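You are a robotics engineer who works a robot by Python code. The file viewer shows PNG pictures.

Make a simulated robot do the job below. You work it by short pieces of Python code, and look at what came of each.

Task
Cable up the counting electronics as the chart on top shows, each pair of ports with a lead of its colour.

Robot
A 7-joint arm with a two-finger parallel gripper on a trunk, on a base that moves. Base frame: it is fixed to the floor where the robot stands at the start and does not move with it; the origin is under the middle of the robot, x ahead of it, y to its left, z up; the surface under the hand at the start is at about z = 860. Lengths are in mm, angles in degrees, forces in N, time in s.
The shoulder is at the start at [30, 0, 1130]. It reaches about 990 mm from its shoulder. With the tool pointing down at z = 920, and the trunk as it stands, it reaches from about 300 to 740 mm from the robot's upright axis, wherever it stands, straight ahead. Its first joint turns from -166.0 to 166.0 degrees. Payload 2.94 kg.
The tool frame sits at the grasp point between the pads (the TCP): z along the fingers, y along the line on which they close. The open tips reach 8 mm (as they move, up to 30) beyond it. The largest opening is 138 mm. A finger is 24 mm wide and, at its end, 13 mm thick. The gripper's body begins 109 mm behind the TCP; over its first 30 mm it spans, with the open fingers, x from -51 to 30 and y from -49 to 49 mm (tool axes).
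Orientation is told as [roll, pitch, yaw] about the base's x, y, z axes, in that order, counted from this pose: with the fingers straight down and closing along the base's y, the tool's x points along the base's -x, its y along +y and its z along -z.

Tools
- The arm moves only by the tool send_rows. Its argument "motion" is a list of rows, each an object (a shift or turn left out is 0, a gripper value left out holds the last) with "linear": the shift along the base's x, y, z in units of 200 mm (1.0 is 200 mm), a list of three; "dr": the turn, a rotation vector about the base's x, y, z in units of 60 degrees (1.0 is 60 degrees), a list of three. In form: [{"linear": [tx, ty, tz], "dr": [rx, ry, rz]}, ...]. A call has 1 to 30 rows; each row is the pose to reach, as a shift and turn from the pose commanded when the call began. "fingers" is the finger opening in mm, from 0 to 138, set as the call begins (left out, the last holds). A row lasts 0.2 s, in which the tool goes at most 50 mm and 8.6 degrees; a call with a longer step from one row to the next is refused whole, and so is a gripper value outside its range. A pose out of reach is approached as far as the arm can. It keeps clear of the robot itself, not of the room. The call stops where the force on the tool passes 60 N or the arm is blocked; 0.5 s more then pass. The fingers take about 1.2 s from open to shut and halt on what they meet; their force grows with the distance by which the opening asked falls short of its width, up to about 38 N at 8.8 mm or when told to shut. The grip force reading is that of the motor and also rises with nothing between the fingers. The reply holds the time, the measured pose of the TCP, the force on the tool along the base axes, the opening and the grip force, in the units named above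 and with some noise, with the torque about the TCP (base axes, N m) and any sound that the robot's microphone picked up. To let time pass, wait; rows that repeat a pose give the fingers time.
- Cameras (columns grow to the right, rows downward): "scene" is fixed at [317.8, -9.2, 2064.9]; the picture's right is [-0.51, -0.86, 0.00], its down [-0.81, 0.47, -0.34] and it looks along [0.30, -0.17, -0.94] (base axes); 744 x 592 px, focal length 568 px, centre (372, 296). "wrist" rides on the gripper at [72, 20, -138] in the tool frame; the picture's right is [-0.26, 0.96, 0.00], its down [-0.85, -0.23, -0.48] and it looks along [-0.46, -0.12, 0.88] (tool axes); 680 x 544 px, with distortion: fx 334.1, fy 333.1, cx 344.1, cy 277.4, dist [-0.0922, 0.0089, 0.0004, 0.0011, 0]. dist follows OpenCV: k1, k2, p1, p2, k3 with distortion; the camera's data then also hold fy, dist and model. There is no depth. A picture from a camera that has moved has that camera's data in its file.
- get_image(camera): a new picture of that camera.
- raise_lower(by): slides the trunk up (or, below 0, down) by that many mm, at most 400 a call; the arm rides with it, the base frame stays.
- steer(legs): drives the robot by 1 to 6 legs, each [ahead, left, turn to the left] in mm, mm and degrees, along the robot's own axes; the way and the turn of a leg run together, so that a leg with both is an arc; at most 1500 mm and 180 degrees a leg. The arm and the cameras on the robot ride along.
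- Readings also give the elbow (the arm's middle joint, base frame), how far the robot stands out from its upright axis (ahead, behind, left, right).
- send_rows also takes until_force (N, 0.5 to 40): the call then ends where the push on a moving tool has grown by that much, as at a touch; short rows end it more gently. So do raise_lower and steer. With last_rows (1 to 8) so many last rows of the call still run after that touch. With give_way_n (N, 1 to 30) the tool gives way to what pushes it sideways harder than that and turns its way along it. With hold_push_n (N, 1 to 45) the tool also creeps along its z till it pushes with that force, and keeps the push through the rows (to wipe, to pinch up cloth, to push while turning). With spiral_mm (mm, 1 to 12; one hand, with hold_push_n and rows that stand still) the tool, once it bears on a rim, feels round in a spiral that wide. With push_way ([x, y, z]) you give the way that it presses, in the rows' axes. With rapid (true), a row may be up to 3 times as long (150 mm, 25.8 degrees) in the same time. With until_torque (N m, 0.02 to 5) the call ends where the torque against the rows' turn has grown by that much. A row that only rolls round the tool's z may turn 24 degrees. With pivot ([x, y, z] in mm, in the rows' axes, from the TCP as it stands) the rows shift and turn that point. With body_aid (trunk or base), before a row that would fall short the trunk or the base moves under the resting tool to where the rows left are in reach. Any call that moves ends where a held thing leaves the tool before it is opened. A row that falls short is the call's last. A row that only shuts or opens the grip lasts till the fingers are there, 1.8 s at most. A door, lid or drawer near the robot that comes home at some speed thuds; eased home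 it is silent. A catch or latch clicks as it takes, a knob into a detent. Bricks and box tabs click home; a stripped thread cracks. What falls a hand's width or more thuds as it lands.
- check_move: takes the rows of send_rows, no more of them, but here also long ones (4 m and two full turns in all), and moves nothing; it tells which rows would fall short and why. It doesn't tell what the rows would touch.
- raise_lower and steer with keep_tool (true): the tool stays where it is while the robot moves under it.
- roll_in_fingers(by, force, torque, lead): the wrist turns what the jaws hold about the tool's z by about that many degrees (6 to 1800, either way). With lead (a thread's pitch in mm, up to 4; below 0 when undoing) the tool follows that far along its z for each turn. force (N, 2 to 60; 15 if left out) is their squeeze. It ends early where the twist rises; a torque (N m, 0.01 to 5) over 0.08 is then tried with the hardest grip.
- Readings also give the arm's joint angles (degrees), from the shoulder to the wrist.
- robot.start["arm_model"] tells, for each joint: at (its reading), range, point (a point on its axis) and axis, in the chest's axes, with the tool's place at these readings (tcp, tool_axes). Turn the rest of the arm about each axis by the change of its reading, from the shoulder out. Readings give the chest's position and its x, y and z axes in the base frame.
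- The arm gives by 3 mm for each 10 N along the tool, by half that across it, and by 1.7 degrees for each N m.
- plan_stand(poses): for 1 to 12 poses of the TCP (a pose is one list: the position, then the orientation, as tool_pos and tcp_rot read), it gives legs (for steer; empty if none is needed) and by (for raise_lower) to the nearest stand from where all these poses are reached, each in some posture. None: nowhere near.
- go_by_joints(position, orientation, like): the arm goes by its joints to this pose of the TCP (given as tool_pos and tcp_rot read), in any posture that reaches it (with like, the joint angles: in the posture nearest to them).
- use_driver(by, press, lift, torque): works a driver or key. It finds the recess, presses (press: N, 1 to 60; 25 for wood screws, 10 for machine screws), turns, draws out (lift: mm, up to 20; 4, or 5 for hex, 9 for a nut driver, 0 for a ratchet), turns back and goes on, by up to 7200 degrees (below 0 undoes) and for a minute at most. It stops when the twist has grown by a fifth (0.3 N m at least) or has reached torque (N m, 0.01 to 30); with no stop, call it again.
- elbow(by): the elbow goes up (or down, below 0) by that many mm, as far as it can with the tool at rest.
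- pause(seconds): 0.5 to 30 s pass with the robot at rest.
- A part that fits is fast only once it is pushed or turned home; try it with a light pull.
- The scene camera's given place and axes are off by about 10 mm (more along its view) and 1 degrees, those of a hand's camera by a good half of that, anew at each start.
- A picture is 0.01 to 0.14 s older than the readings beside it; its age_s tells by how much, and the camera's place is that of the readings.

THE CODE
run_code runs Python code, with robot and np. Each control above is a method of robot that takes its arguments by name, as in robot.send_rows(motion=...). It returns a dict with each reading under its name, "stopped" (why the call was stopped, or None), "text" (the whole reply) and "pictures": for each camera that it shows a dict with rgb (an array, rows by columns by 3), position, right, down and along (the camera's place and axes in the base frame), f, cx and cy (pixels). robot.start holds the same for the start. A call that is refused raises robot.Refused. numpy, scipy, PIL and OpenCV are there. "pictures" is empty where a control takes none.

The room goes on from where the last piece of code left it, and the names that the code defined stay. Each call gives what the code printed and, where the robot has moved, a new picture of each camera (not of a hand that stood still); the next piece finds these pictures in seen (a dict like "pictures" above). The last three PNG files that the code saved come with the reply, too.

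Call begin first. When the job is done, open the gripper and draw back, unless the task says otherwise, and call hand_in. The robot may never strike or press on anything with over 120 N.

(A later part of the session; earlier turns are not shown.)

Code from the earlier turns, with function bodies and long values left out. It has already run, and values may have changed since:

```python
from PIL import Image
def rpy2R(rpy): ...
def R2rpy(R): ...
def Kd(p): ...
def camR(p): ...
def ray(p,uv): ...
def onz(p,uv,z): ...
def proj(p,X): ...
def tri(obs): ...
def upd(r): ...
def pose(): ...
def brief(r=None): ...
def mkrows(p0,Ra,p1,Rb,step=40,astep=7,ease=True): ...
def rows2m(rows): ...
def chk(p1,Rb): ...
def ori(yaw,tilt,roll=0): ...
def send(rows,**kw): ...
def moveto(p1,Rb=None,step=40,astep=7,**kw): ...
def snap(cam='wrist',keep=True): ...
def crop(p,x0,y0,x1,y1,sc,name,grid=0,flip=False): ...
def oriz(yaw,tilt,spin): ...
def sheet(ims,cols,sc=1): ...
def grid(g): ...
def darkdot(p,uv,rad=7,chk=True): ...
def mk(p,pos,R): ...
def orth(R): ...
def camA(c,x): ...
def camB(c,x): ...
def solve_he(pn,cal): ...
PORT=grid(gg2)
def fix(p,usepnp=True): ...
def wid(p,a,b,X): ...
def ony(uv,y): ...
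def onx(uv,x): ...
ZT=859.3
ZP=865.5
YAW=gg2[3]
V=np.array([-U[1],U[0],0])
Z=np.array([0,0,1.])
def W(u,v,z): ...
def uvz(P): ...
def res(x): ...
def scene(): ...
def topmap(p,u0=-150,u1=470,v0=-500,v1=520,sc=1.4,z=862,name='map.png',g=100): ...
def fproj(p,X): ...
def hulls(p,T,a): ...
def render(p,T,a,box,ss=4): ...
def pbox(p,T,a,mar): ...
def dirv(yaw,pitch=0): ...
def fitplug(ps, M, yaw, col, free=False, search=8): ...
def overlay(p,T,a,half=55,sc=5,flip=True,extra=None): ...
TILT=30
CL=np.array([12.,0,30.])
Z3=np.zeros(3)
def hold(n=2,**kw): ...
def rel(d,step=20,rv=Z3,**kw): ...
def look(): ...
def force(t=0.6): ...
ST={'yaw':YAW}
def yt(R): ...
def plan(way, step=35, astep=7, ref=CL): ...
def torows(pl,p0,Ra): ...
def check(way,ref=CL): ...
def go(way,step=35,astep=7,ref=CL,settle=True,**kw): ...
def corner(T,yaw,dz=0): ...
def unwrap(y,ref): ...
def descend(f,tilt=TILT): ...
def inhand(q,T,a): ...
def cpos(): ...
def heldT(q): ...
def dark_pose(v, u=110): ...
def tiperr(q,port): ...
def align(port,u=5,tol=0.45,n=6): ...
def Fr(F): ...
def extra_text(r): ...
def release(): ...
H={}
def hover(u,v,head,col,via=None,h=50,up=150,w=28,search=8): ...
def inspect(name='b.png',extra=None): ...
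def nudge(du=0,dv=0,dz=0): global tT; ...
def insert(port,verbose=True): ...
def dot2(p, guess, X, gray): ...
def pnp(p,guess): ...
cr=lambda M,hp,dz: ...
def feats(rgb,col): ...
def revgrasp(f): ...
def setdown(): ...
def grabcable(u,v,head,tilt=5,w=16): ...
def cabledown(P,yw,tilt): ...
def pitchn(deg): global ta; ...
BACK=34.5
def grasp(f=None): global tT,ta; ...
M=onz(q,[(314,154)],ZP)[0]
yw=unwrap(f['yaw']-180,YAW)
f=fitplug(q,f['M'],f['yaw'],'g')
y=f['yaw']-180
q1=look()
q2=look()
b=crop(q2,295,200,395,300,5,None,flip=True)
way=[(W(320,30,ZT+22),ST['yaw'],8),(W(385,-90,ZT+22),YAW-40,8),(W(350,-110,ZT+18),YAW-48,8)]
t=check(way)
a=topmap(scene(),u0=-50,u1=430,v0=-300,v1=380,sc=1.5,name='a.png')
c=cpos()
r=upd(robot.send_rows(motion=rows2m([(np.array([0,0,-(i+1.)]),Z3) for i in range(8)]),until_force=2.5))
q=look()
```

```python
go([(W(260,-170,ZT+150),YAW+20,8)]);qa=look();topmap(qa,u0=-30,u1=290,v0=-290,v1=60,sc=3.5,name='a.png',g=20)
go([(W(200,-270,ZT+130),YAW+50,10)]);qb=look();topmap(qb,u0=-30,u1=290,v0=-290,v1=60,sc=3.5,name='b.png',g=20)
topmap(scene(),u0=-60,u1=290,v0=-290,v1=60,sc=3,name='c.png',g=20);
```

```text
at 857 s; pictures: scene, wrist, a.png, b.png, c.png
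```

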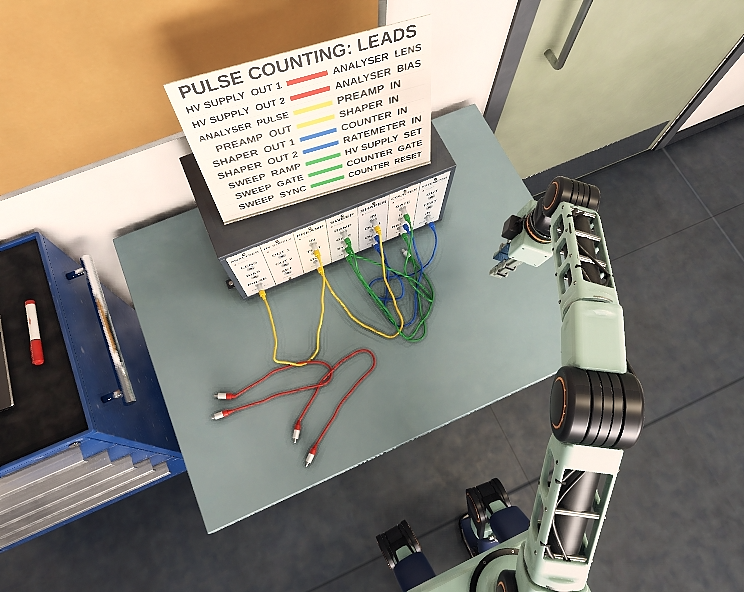

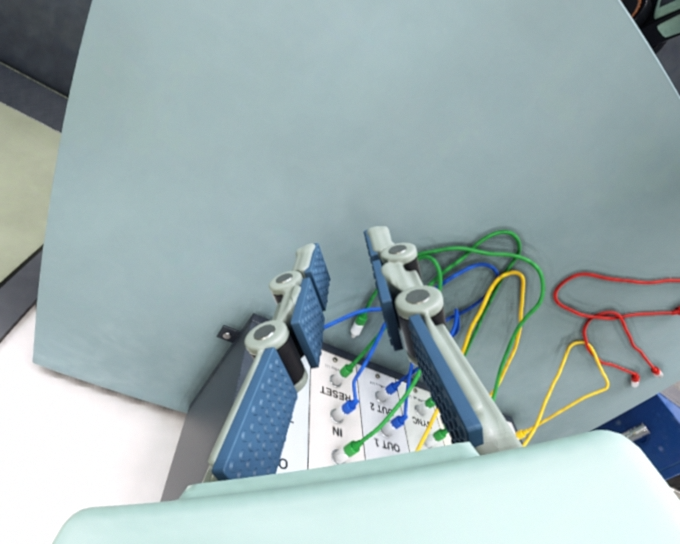

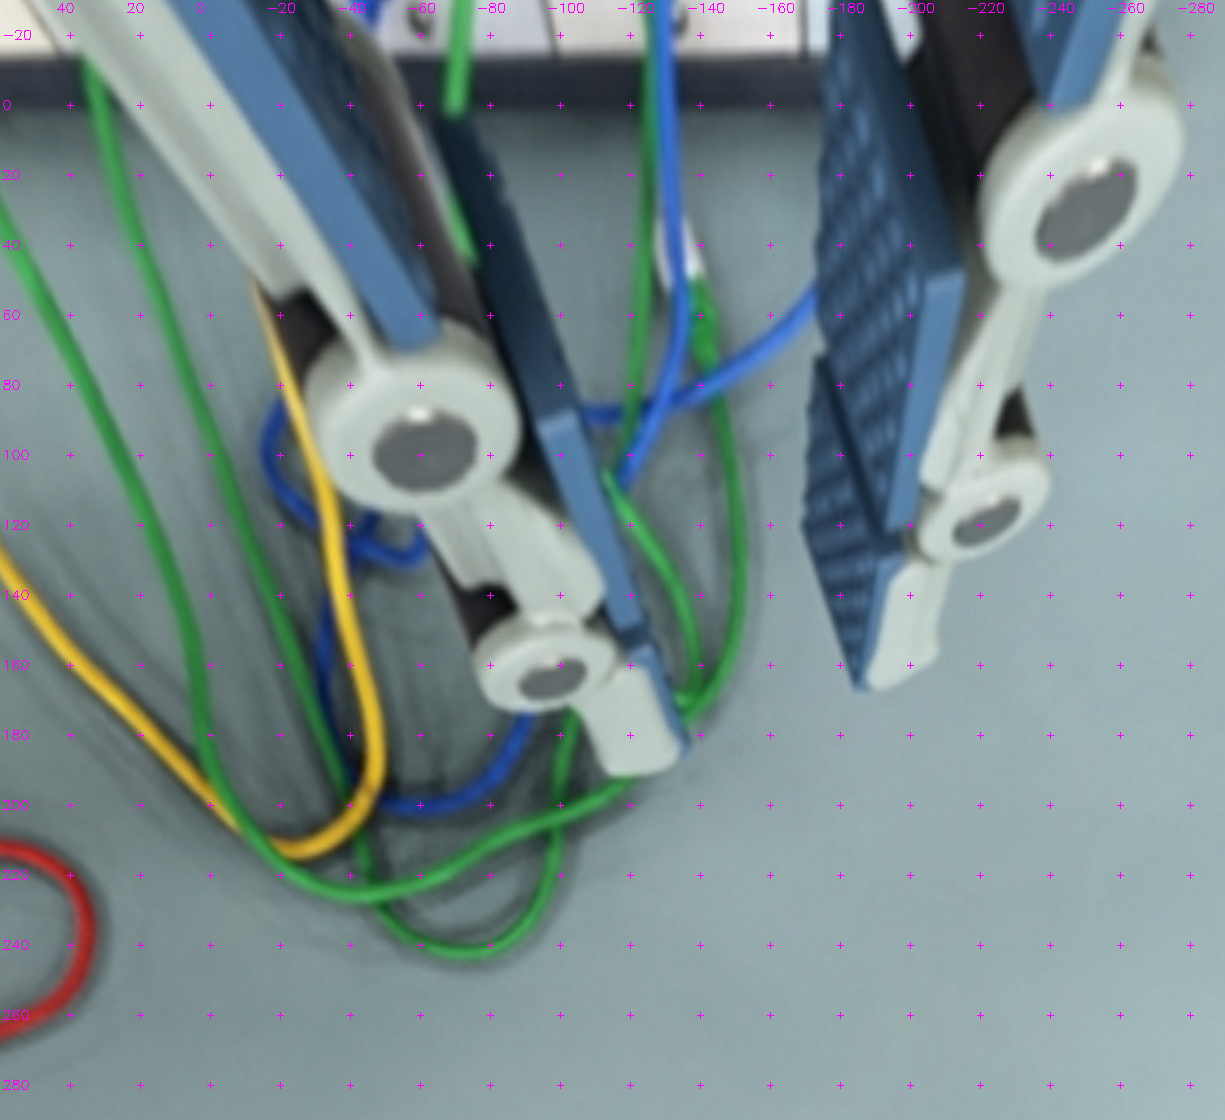

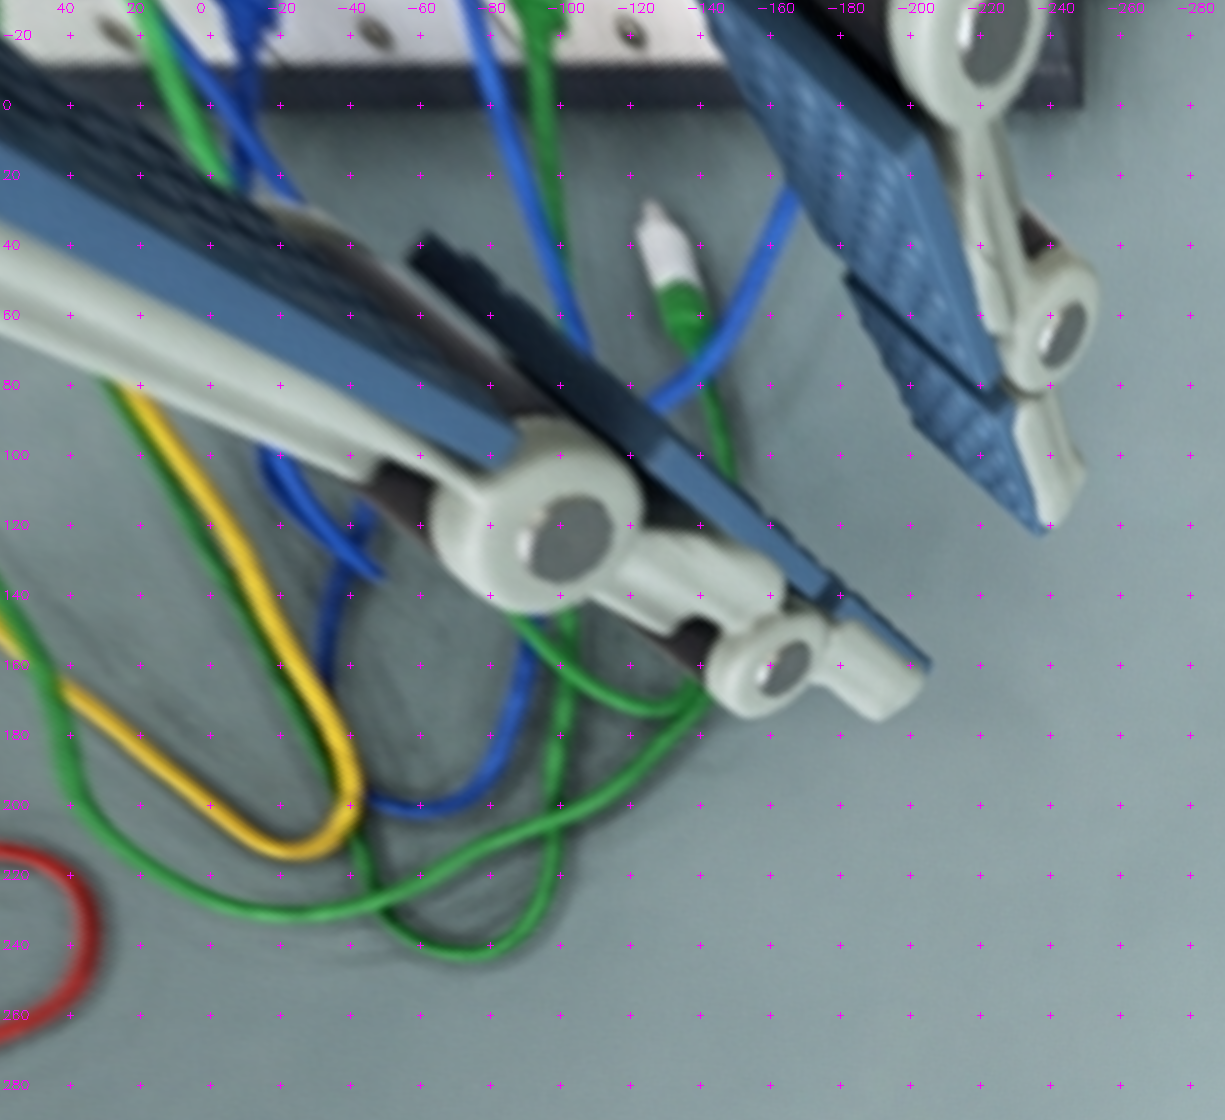

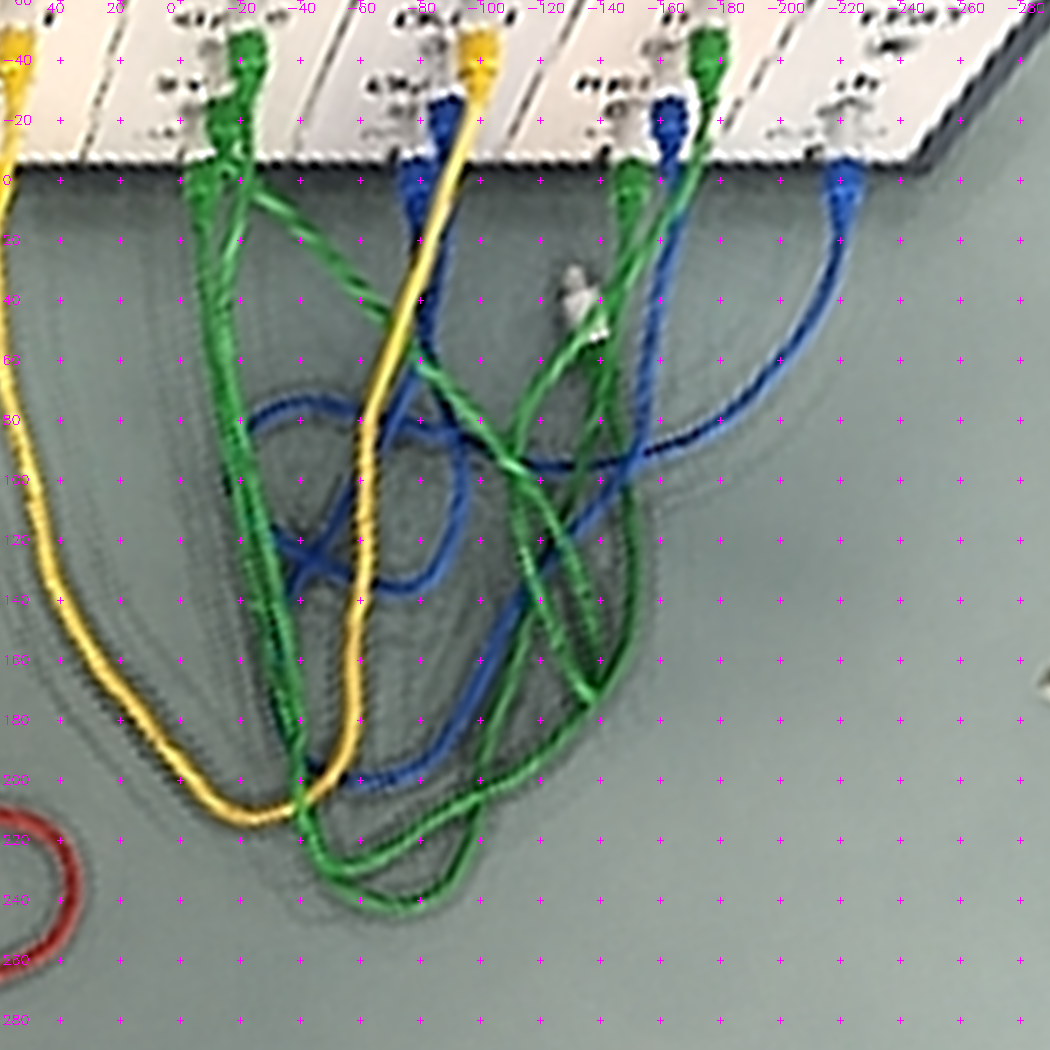

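```python
go([(W(200,-200,ZT+150),YAW+15,20)],fingers=12)
yw=YAW+8;P=W(132,-152.5,ZT)
go([(P+Z*100-dirv(yw)*45,yw,20),(P+Z*45-dirv(yw)*20+V*-4,yw,20)],step=15)
q=look();print(q['npnp'],uvz(q['Tp']+q['TR']@CL));topmap(q,u0=40,u1=220,v0=-240,v1=-60,sc=5,name='a.png',g=20,z=861);
```

```text
0 [ 152.334 -159.366  902.5  ]
at 861 s; pictures: scene, wrist, a.png
```

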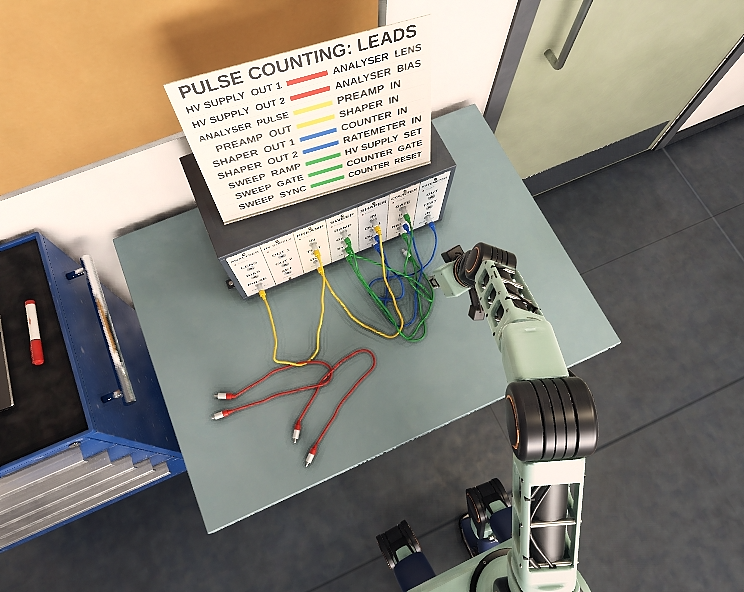

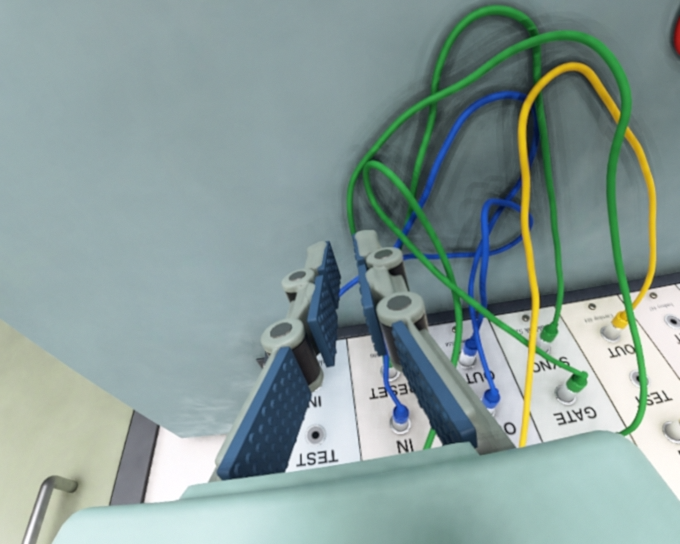

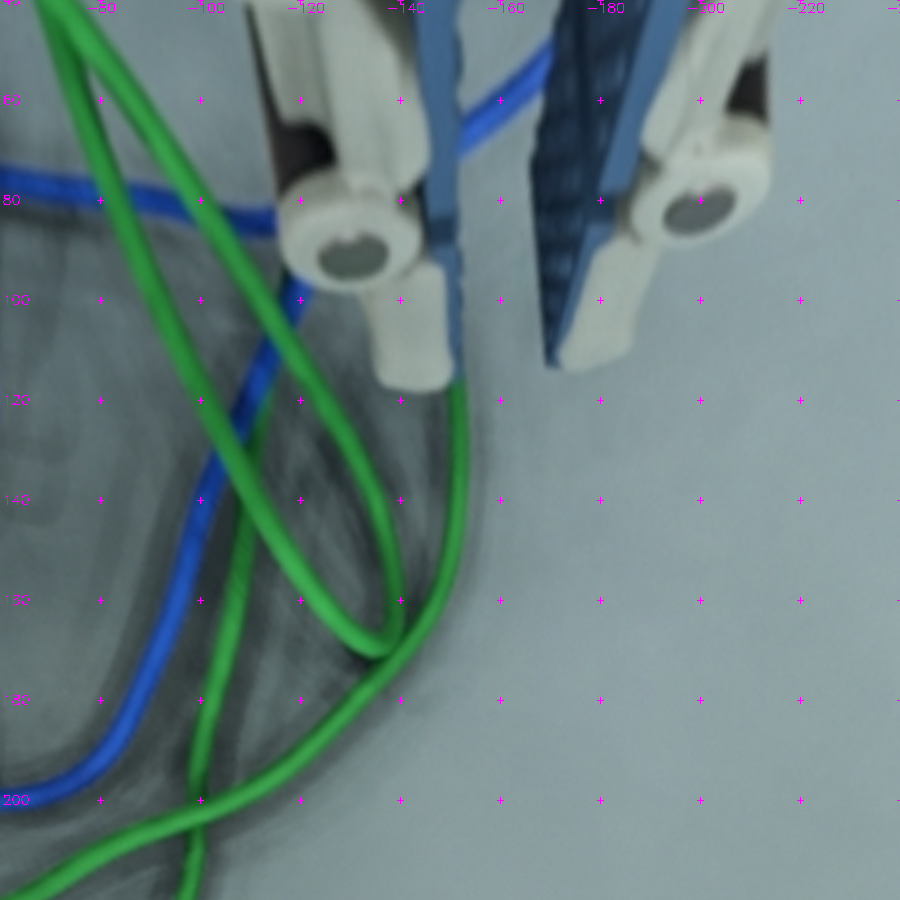

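```python
yw=YAW+4;P=W(126,-153.5,ZT)
go([(P+Z*22-dirv(yw)*8,yw,18)],step=10)
go([(P+Z*8,yw,18)],step=6)
p,R=pose();d=P-Z*3-(p+R@CL);n=11
r=upd(robot.send_rows(motion=rows2m([(np.array([d[0]*min(1,(i+1)/3),d[1]*min(1,(i+1)/3),d[2]*(i+1)/n]),Z3) for i in range(n)]),until_force=3))
print(uvz(cpos()),r['stopped'] is not None)
q=look();Image.fromarray(crop(q,260,170,440,330,5,None,flip=True).copy()).save('a.png')
if cpos()[2]<ZT+1.2:
    rel([0,0,-0.8]);r=hold(3,fingers=0);print('width',r['gripper_width'],r['grasp_force'])
```

```text
[ 125.78  -151.683  858.664] True
width 3.0 38.6
at 868 s; pictures: scene, wrist, a.png
```

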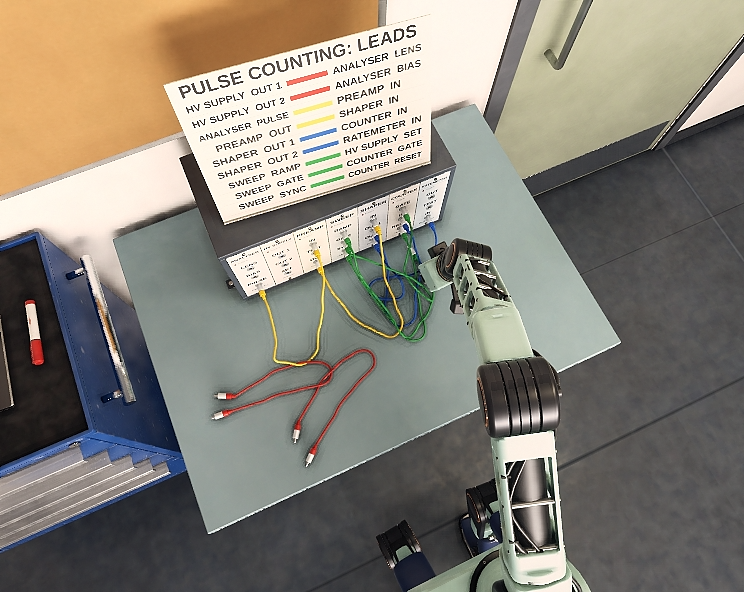

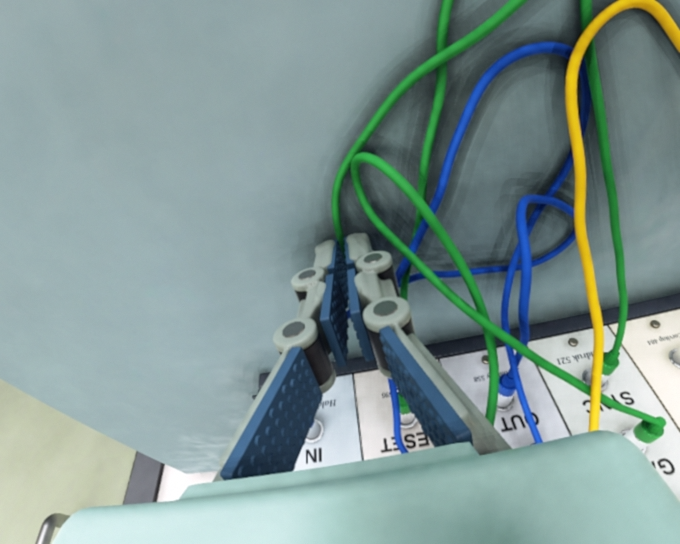

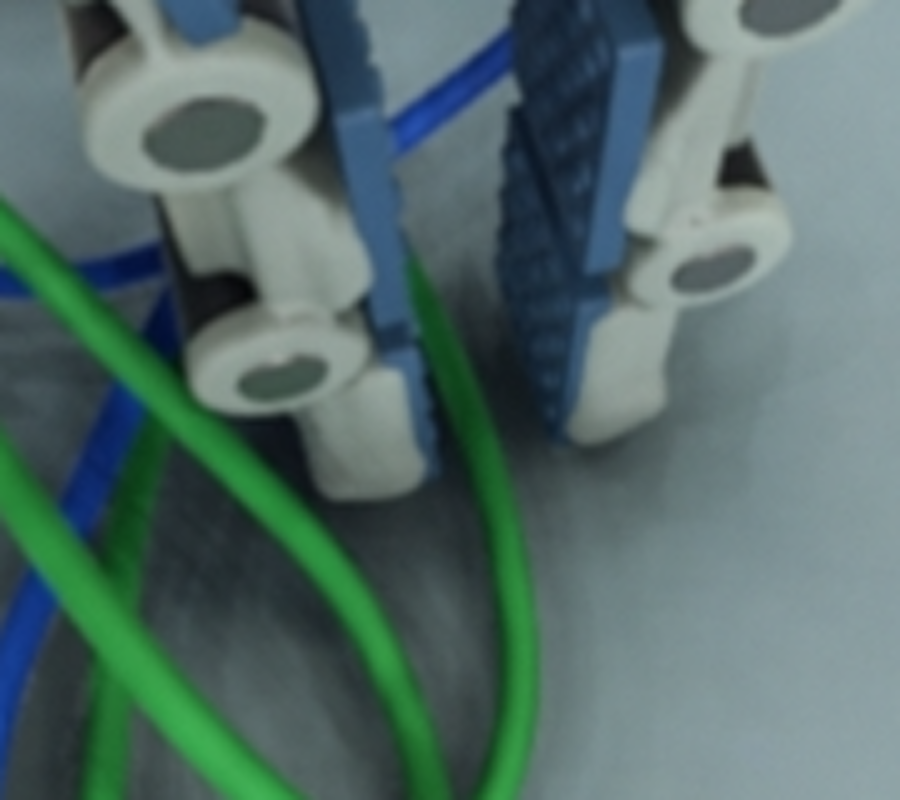

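```python
import inspect as _ins
print(ST)
print(brief())
```

```text
{'yaw': np.float64(-2.4245454890927967)}
t 867.9 pos [657.7, -369.0, 890.5] rot [-0.2, -18.0, -2.7] F [-0.9, -1.5, 1.9] T [-0.03, 0.04, 0.04] w 3.0 gf 38.6 
   q [10.1, 46.1, -9.8, 87.7, 25.1, 31.8, -39.5] el [331.6, -231.1, 1364.6] stopped: None
None
at 868 s; pictures: none, as the robot has not moved
```

```python
s=scene();topmap(s,name='a.png',sc=1.2)
q=look();Image.fromarray(q['rgb']).save('b.png')
print(uvz(cpos()))
```

```text
[ 125.59  -152.868  858.26 ]
at 868 s; pictures: a.png, b.png
```

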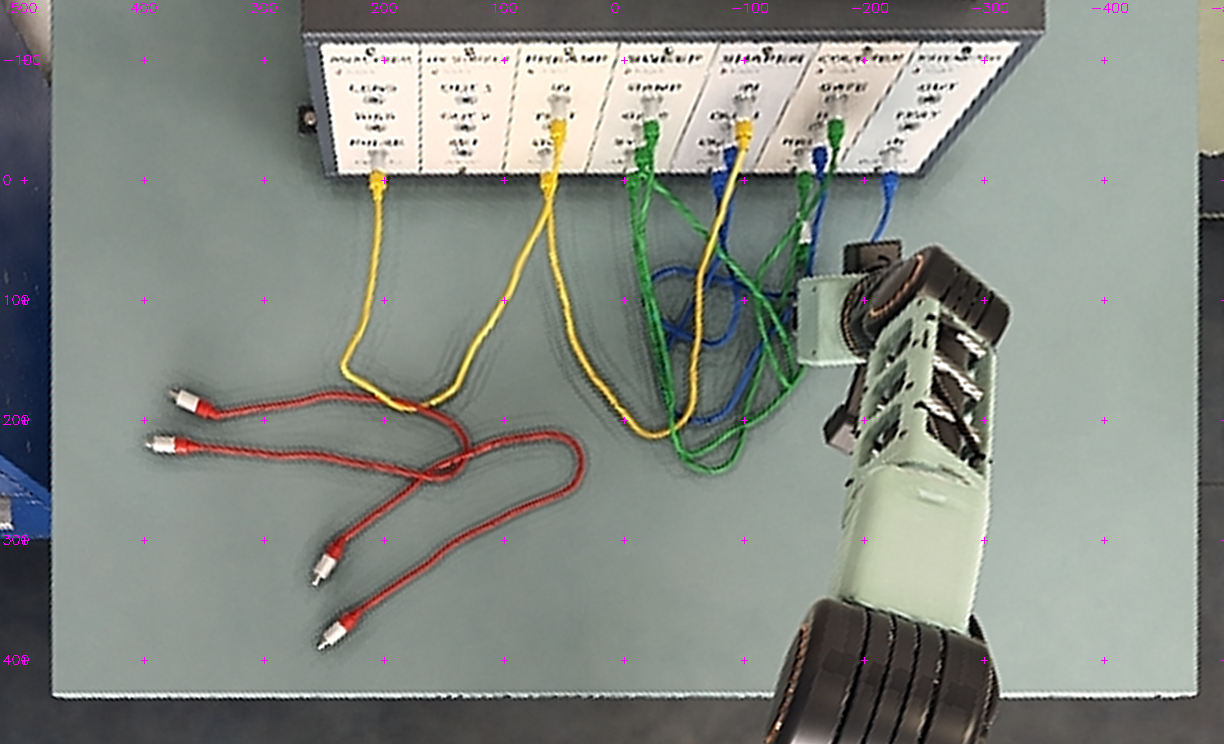

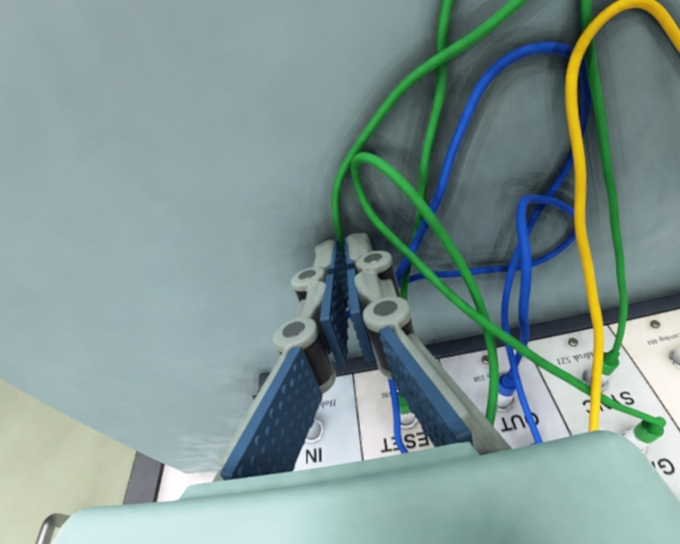

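```python
try:
    go([(W(130,-156,ZT+5),YAW+4,18),(W(165,-180,ZT+5),YAW+8,18),(W(205,-205,ZT+5),YAW+12,18)],step=6,until_force=5)
except RuntimeError as e: print(str(e)[:600])
print(brief(),uvz(cpos()))
s=scene();topmap(s,u0=-100,u1=400,v0=-420,v1=120,name='a.png',sc=2)
q=look();Image.fromarray(q['rgb']).save('b.png')
```

```text
t 872.5 pos [573.8, -411.6, 896.7] rot [0.6, -17.9, 5.5] F [0.8, 0.4, -0.2] T [0.04, 0.02, 0.0] w 3.0 gf 37.8 
   q [25.2, 39.4, -1.7, 99.1, 25.6, 30.2, -59.2] el [274.6, -280.3, 1395.6] stopped: None
None [ 204.282 -204.492  864.465]
at 874 s; pictures: scene, wrist, a.png, b.png
```

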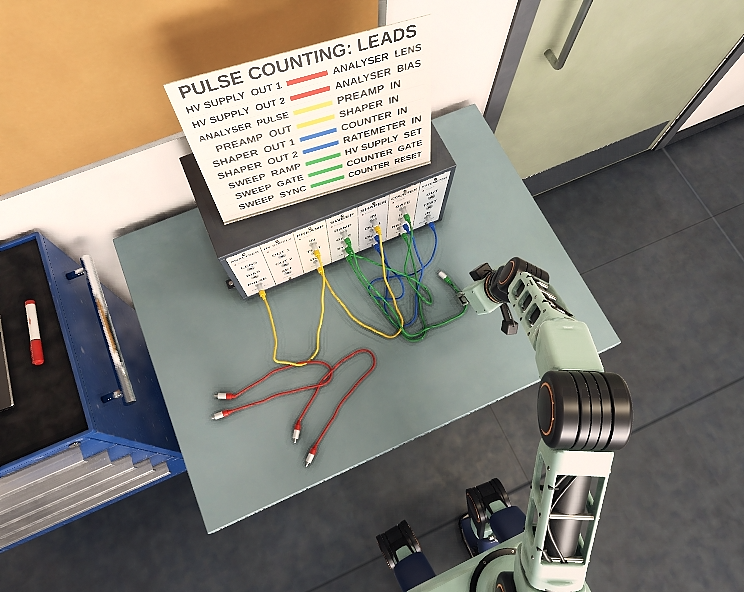

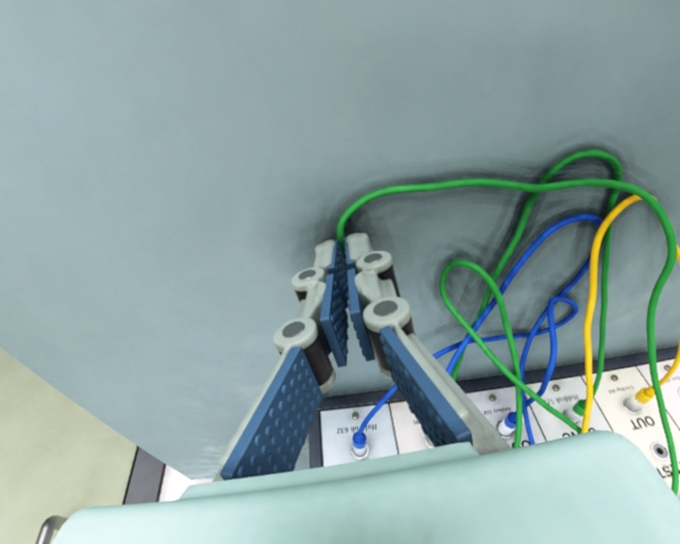

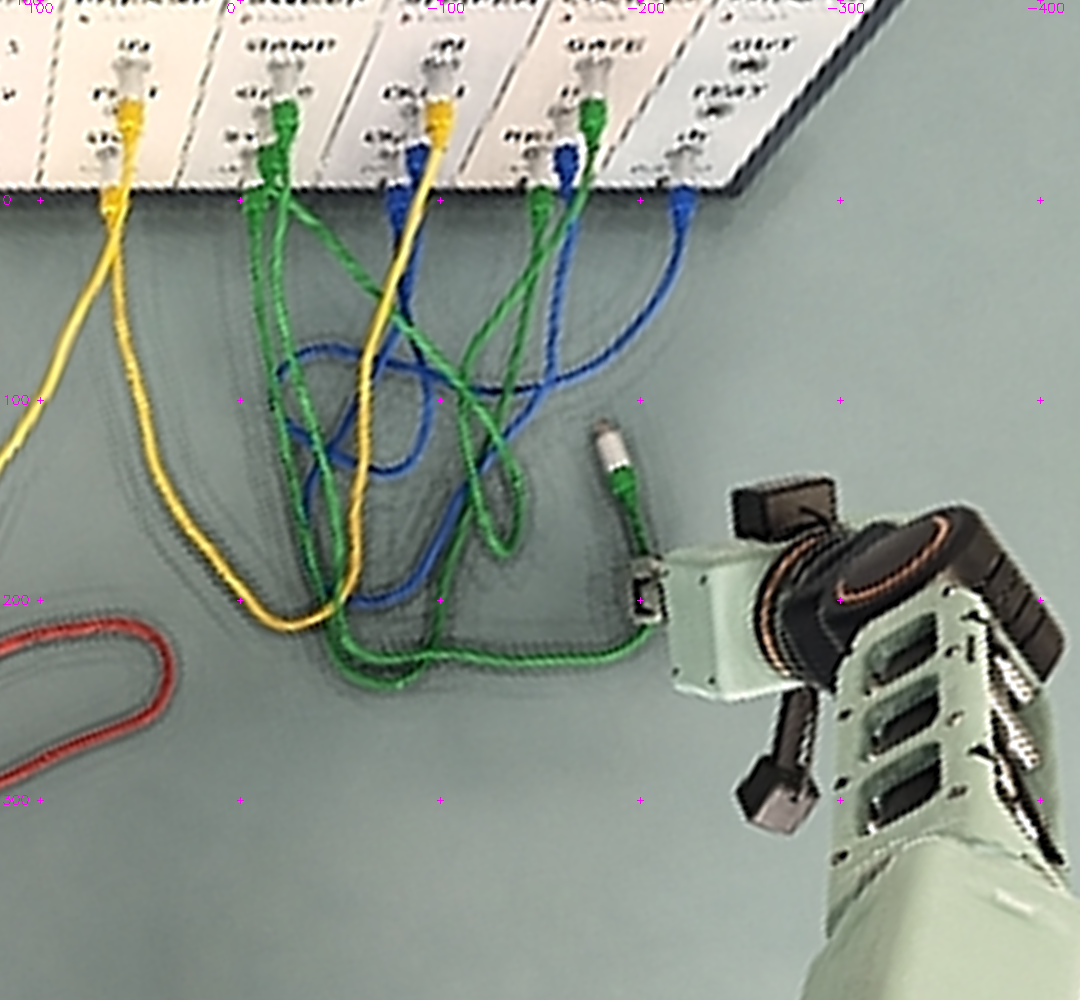

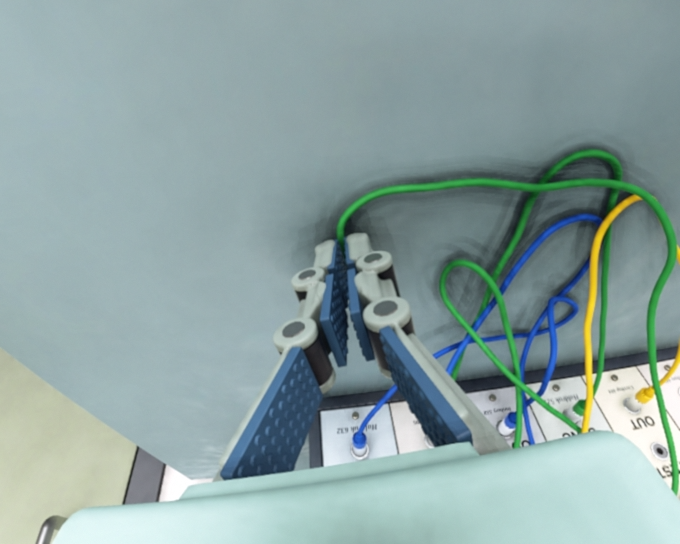

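```python
try:
    go([(W(250,-205,ZT+4),YAW+4,18),(W(290,-195,ZT+3),YAW-2,18)],step=7,until_force=5)
except RuntimeError as e: print(str(e)[:600])
print(brief(),uvz(cpos()))
rel([0,0,-2.5],step=1.5)
hold(3,fingers=9);upd(robot.pause(seconds=1.0))
s=scene();a=topmap(s,u0=100,u1=400,v0=-420,v1=20,name=None,sc=1.6)
hold(3,fingers=18);upd(robot.pause(seconds=0.7))
rel([0,0,10],step=2);upd(robot.pause(seconds=0.7));rel([0,0,50],step=15)
s=scene();b=topmap(s,u0=100,u1=400,v0=-420,v1=20,name=None,sc=1.6)
Image.fromarray(np.hstack([a,b])).save('a.png')
```

```text
t 878.1 pos [490.1, -392.8, 893.5] rot [-0.1, -18.2, -8.1] F [-0.5, 0.0, 0.6] T [0.02, 0.0, -0.02] w 3.0 gf 37.9 
   q [26.5, 29.6, -1.7, 119.3, 31.0, 16.9, -54.6] el [231.9, -258.6, 1435.1] stopped: None
None [ 289.374 -195.021  861.253]
at 886 s; pictures: scene, wrist, a.png
```

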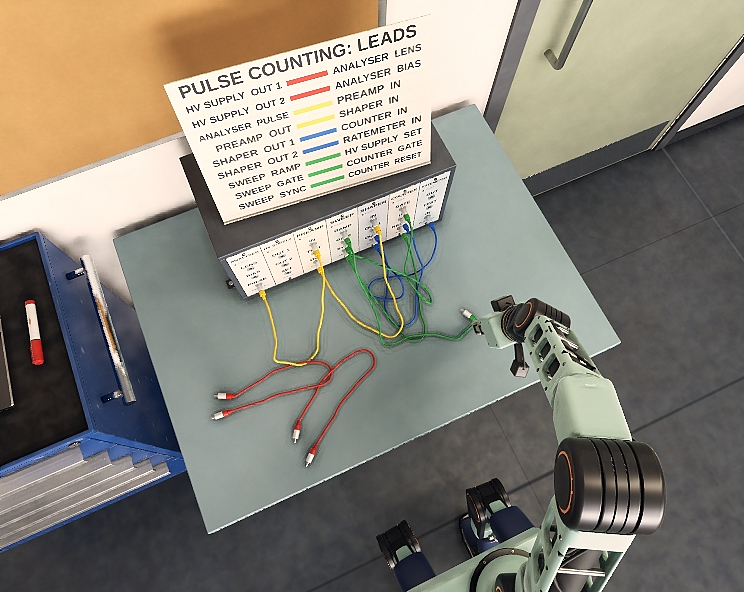

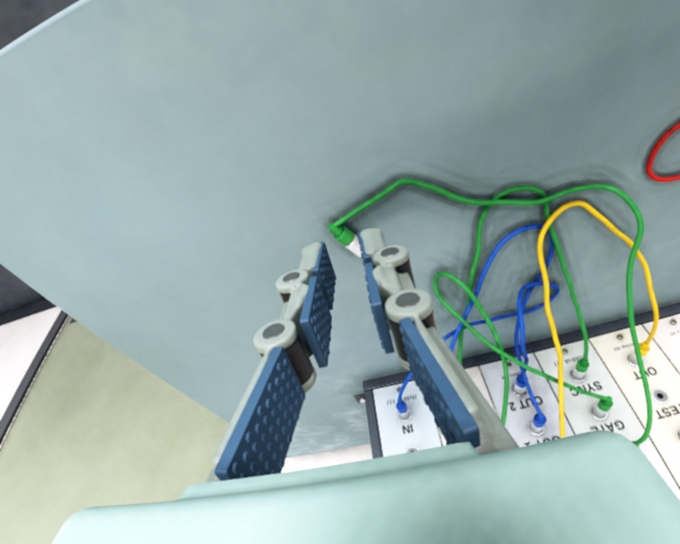

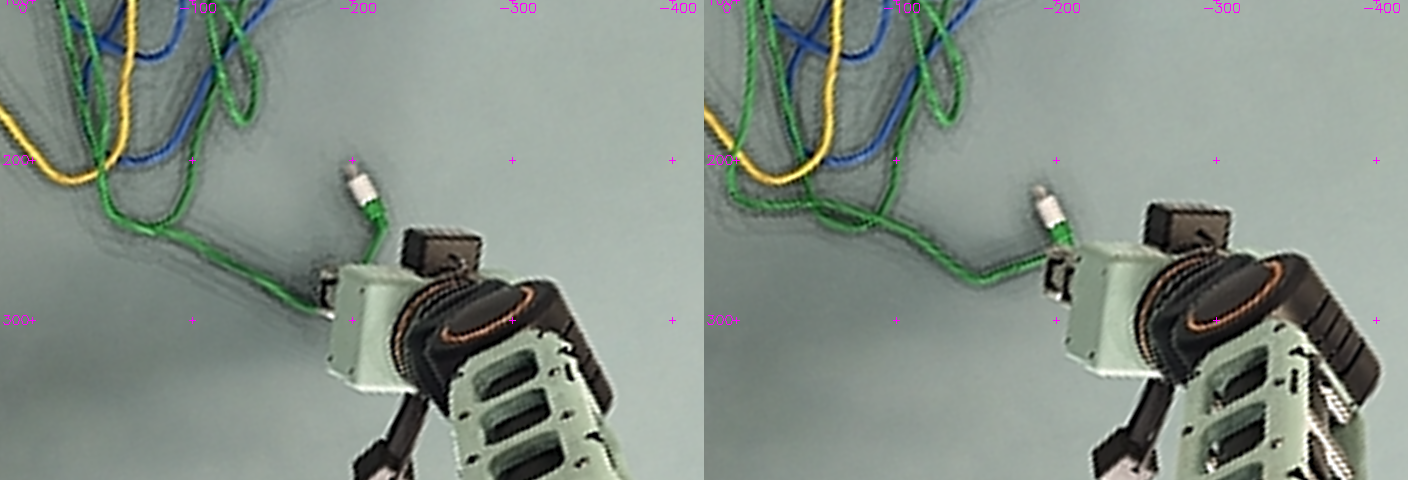

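```python
s=scene();topmap(s,u0=150,u1=330,v0=-320,v1=-80,name='b.png',sc=3,g=20,z=865)
f=hover(239,-198,28,'g',up=70,w=28)
topmap(H['q'],u0=170,u1=310,v0=-280,v1=-100,name='c.png',sc=4,g=20,z=865)
```

```text
plug [ 241.667 -199.204  865.5  ] 26.2 q 0.83 joints [46.9, 31.9, 13.3, 110.0, 40.1, 31.6, -97.5]
at 888 s; pictures: scene, wrist, b.png, a.png, c.png
```

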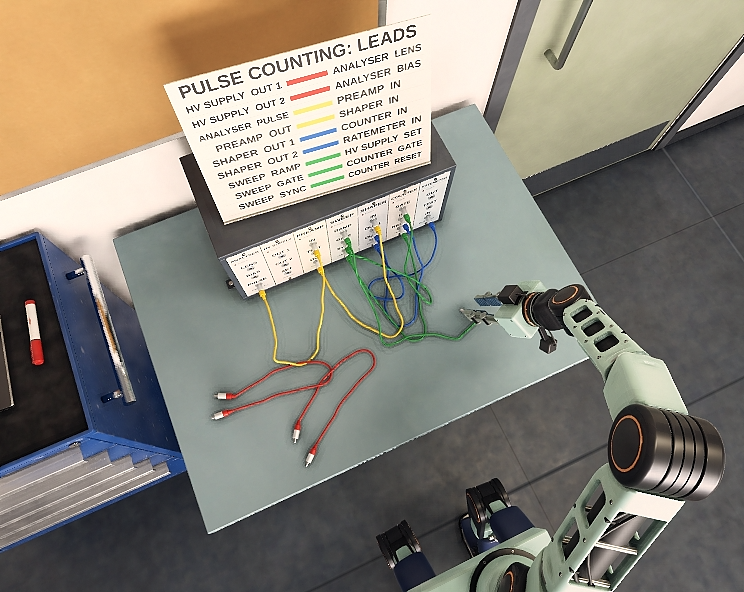

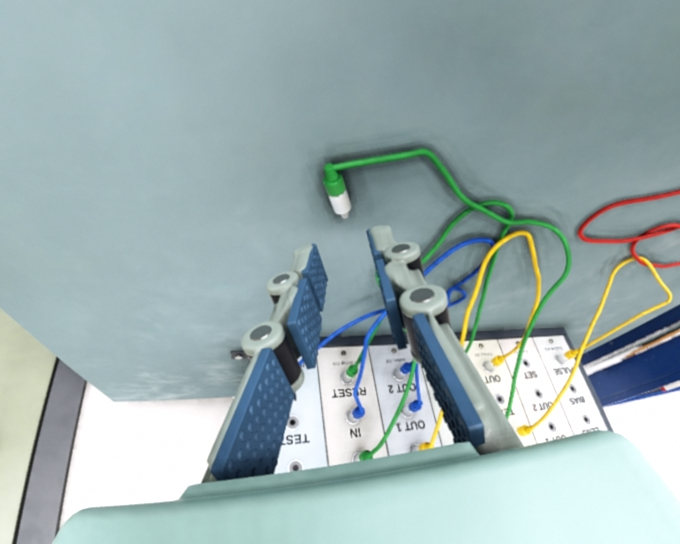

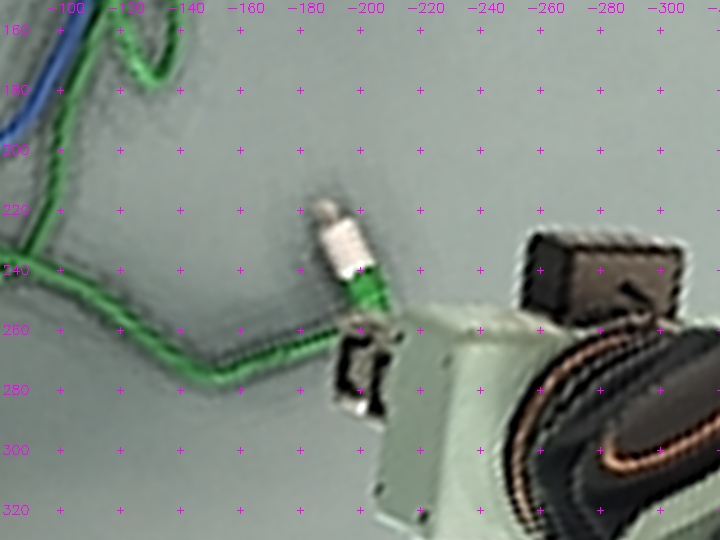

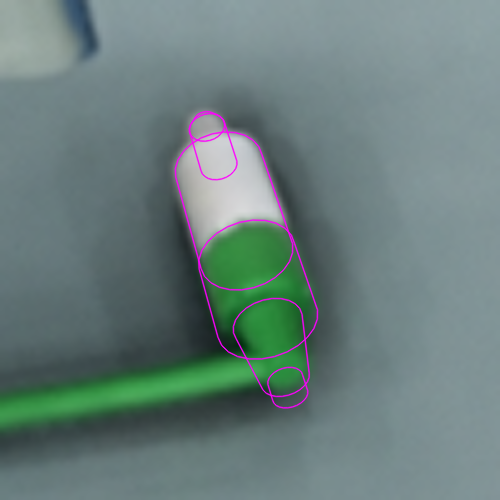

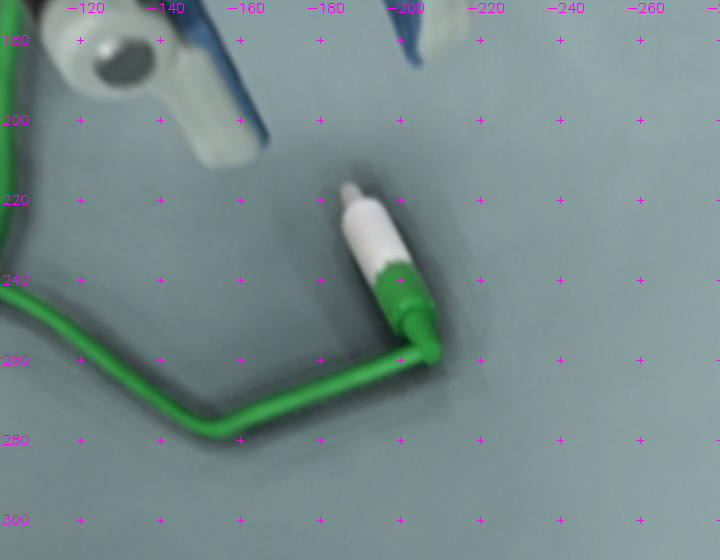

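```python
grasp()
q=inspect();print(brief())
```

```text
no touch corner err [-1.257  1.985 -0.597] [-0.1, 0.3, 1.1]
width 12.2 38.1 [-1.4, 1.0, 2.5]
in hand [-22.058  -1.239  42.247] [-0.868  0.007  0.497]
corner z 859.2033885170624 0
lifted 12.2
t 895.9 pos [521.9, -405.5, 919.9] rot [0.1, -29.8, 19.3] F [-0.5, 0.7, 0.5] T [0.01, -0.02, -0.01] w 12.2 gf 38.0 
   q [48.4, 33.5, 15.2, 112.3, 42.2, 27.0, -99.0] el [199.6, -323.9, 1419.4] stopped: None
None
at 896 s; pictures: scene, wrist, a.png, b.png
```

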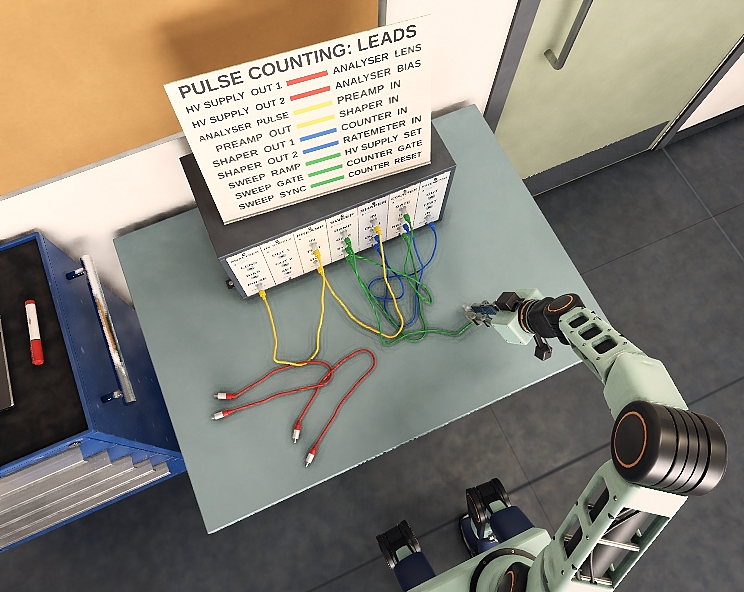

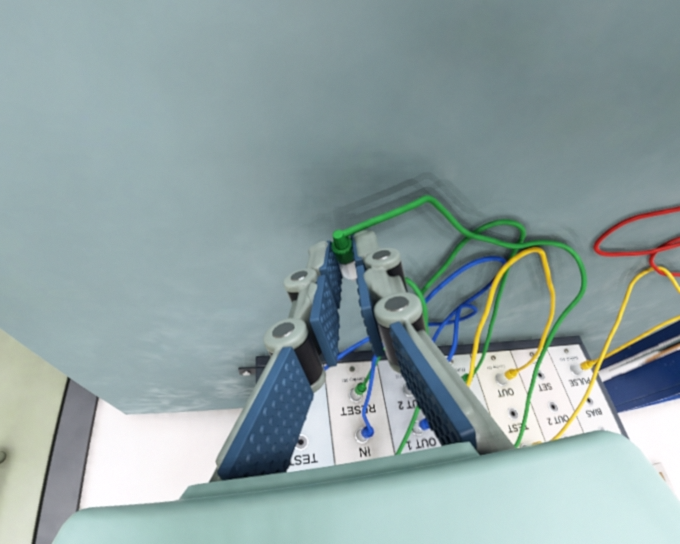

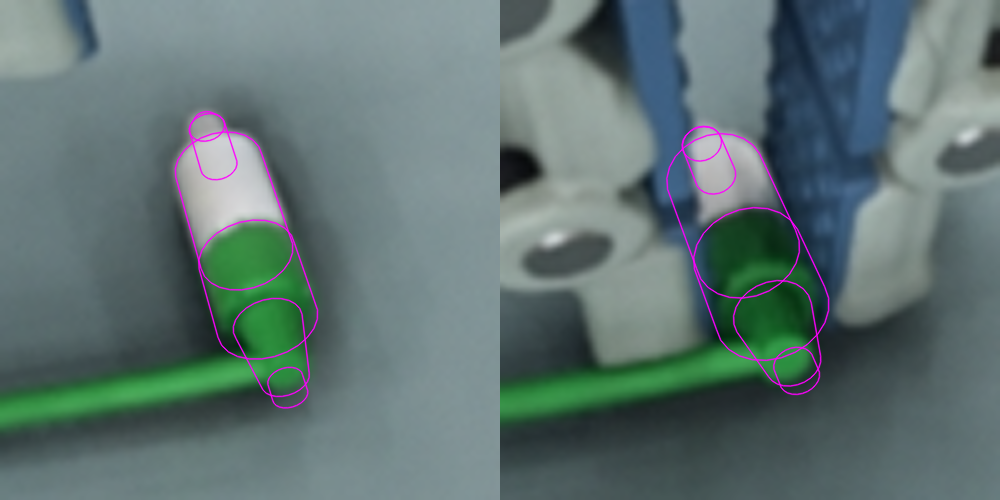

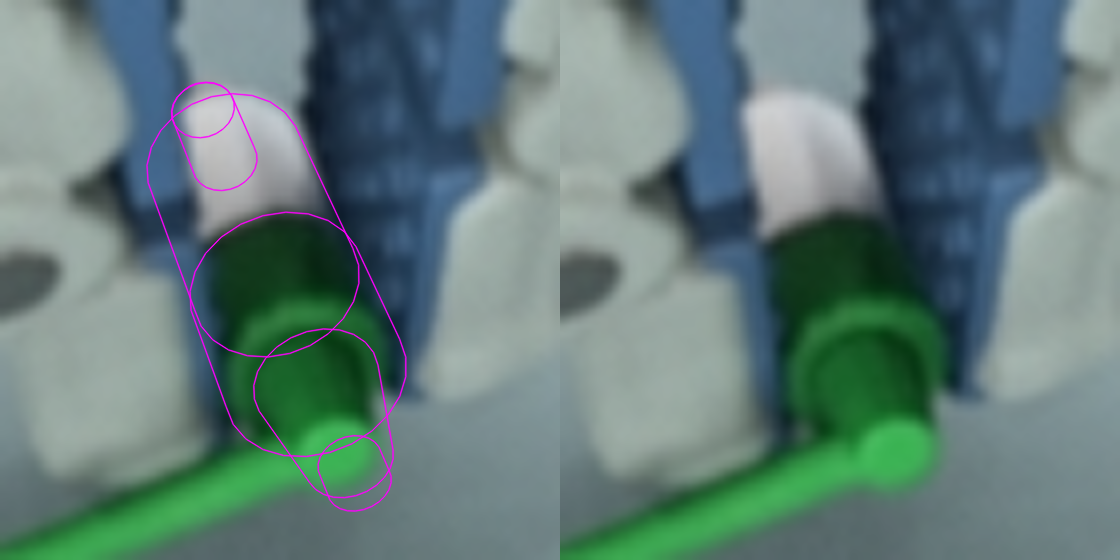

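```python
print([uvz(PORT[1][r]) for r in range(3)])
way=[(W(275,-170,ZT+70),YAW+15,TILT),(W(300,-60,ZT+110),YAW,TILT),(W(290,60,ZT+125),YAW,TILT),(W(240,140,ZT+125),YAW,TILT)]
print(check(way))
go(way,step=12,astep=4)
print(brief());q=inspect()
s=scene();topmap(s,u0=-100,u1=400,v0=-250,v1=420,name='a.png',sc=1.6)
```

```text
[array([  -0.   ,  136.   , 1004.258]), array([ -0.   , 136.   , 959.258]), array([ -0.   , 136.   , 914.258])]
every row is in reach
STOPPED: stopped in row 10: the held thing left the tool; the commanded pose is now the measured one
Traceback (most recent call last):
  File "code97", line 4, in <module>
    go(way,step=12,astep=4)
    ~~^^^^^^^^^^^^^^^^^^^^^
  File "code19", line 28, in go
    if r['stopped']: raise RuntimeError(r['text'])
                     ^^^^^^^^^^^^^^^^^^^^^^^^^^^^^
RuntimeError: t: 898.3
tool_pos: [497.1, -331.0, 975.2]
tcp_rot: [-0.5, -30.0, 3.8]
wrist_force: [-0.2, 0.1, -0.2]
torque: [0.01, -0.05, 0.01]
gripper_width: 0.0
grasp_force: 29.7
joint angles: [41.7, 15.6, 17.3, 129.7, 50.5, 15.8, -82.8]
elbow: [155.9, -234.8, 1475.5]
joints allow a turn about the tool's z of: [270.0, -200.0]
trunk travel left (down, up): [-357.0, 96.0]
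robot x, y, heading: [29.5, -141.9, -6.6]
stands out: [510.0, 283.0, 283.0, 283.0]
chest position: [31.0, -142.1, 1138.0]
chest axes: [[0.9939, -0.1104, 0.0], [0.1104, 0.9939, 0.0], [0.0, 0.0, 1.0]]
stopped in row 10: the held thing left the tool; the commanded pose is now the measured one
at 898 s; pictures: scene, wrist
```

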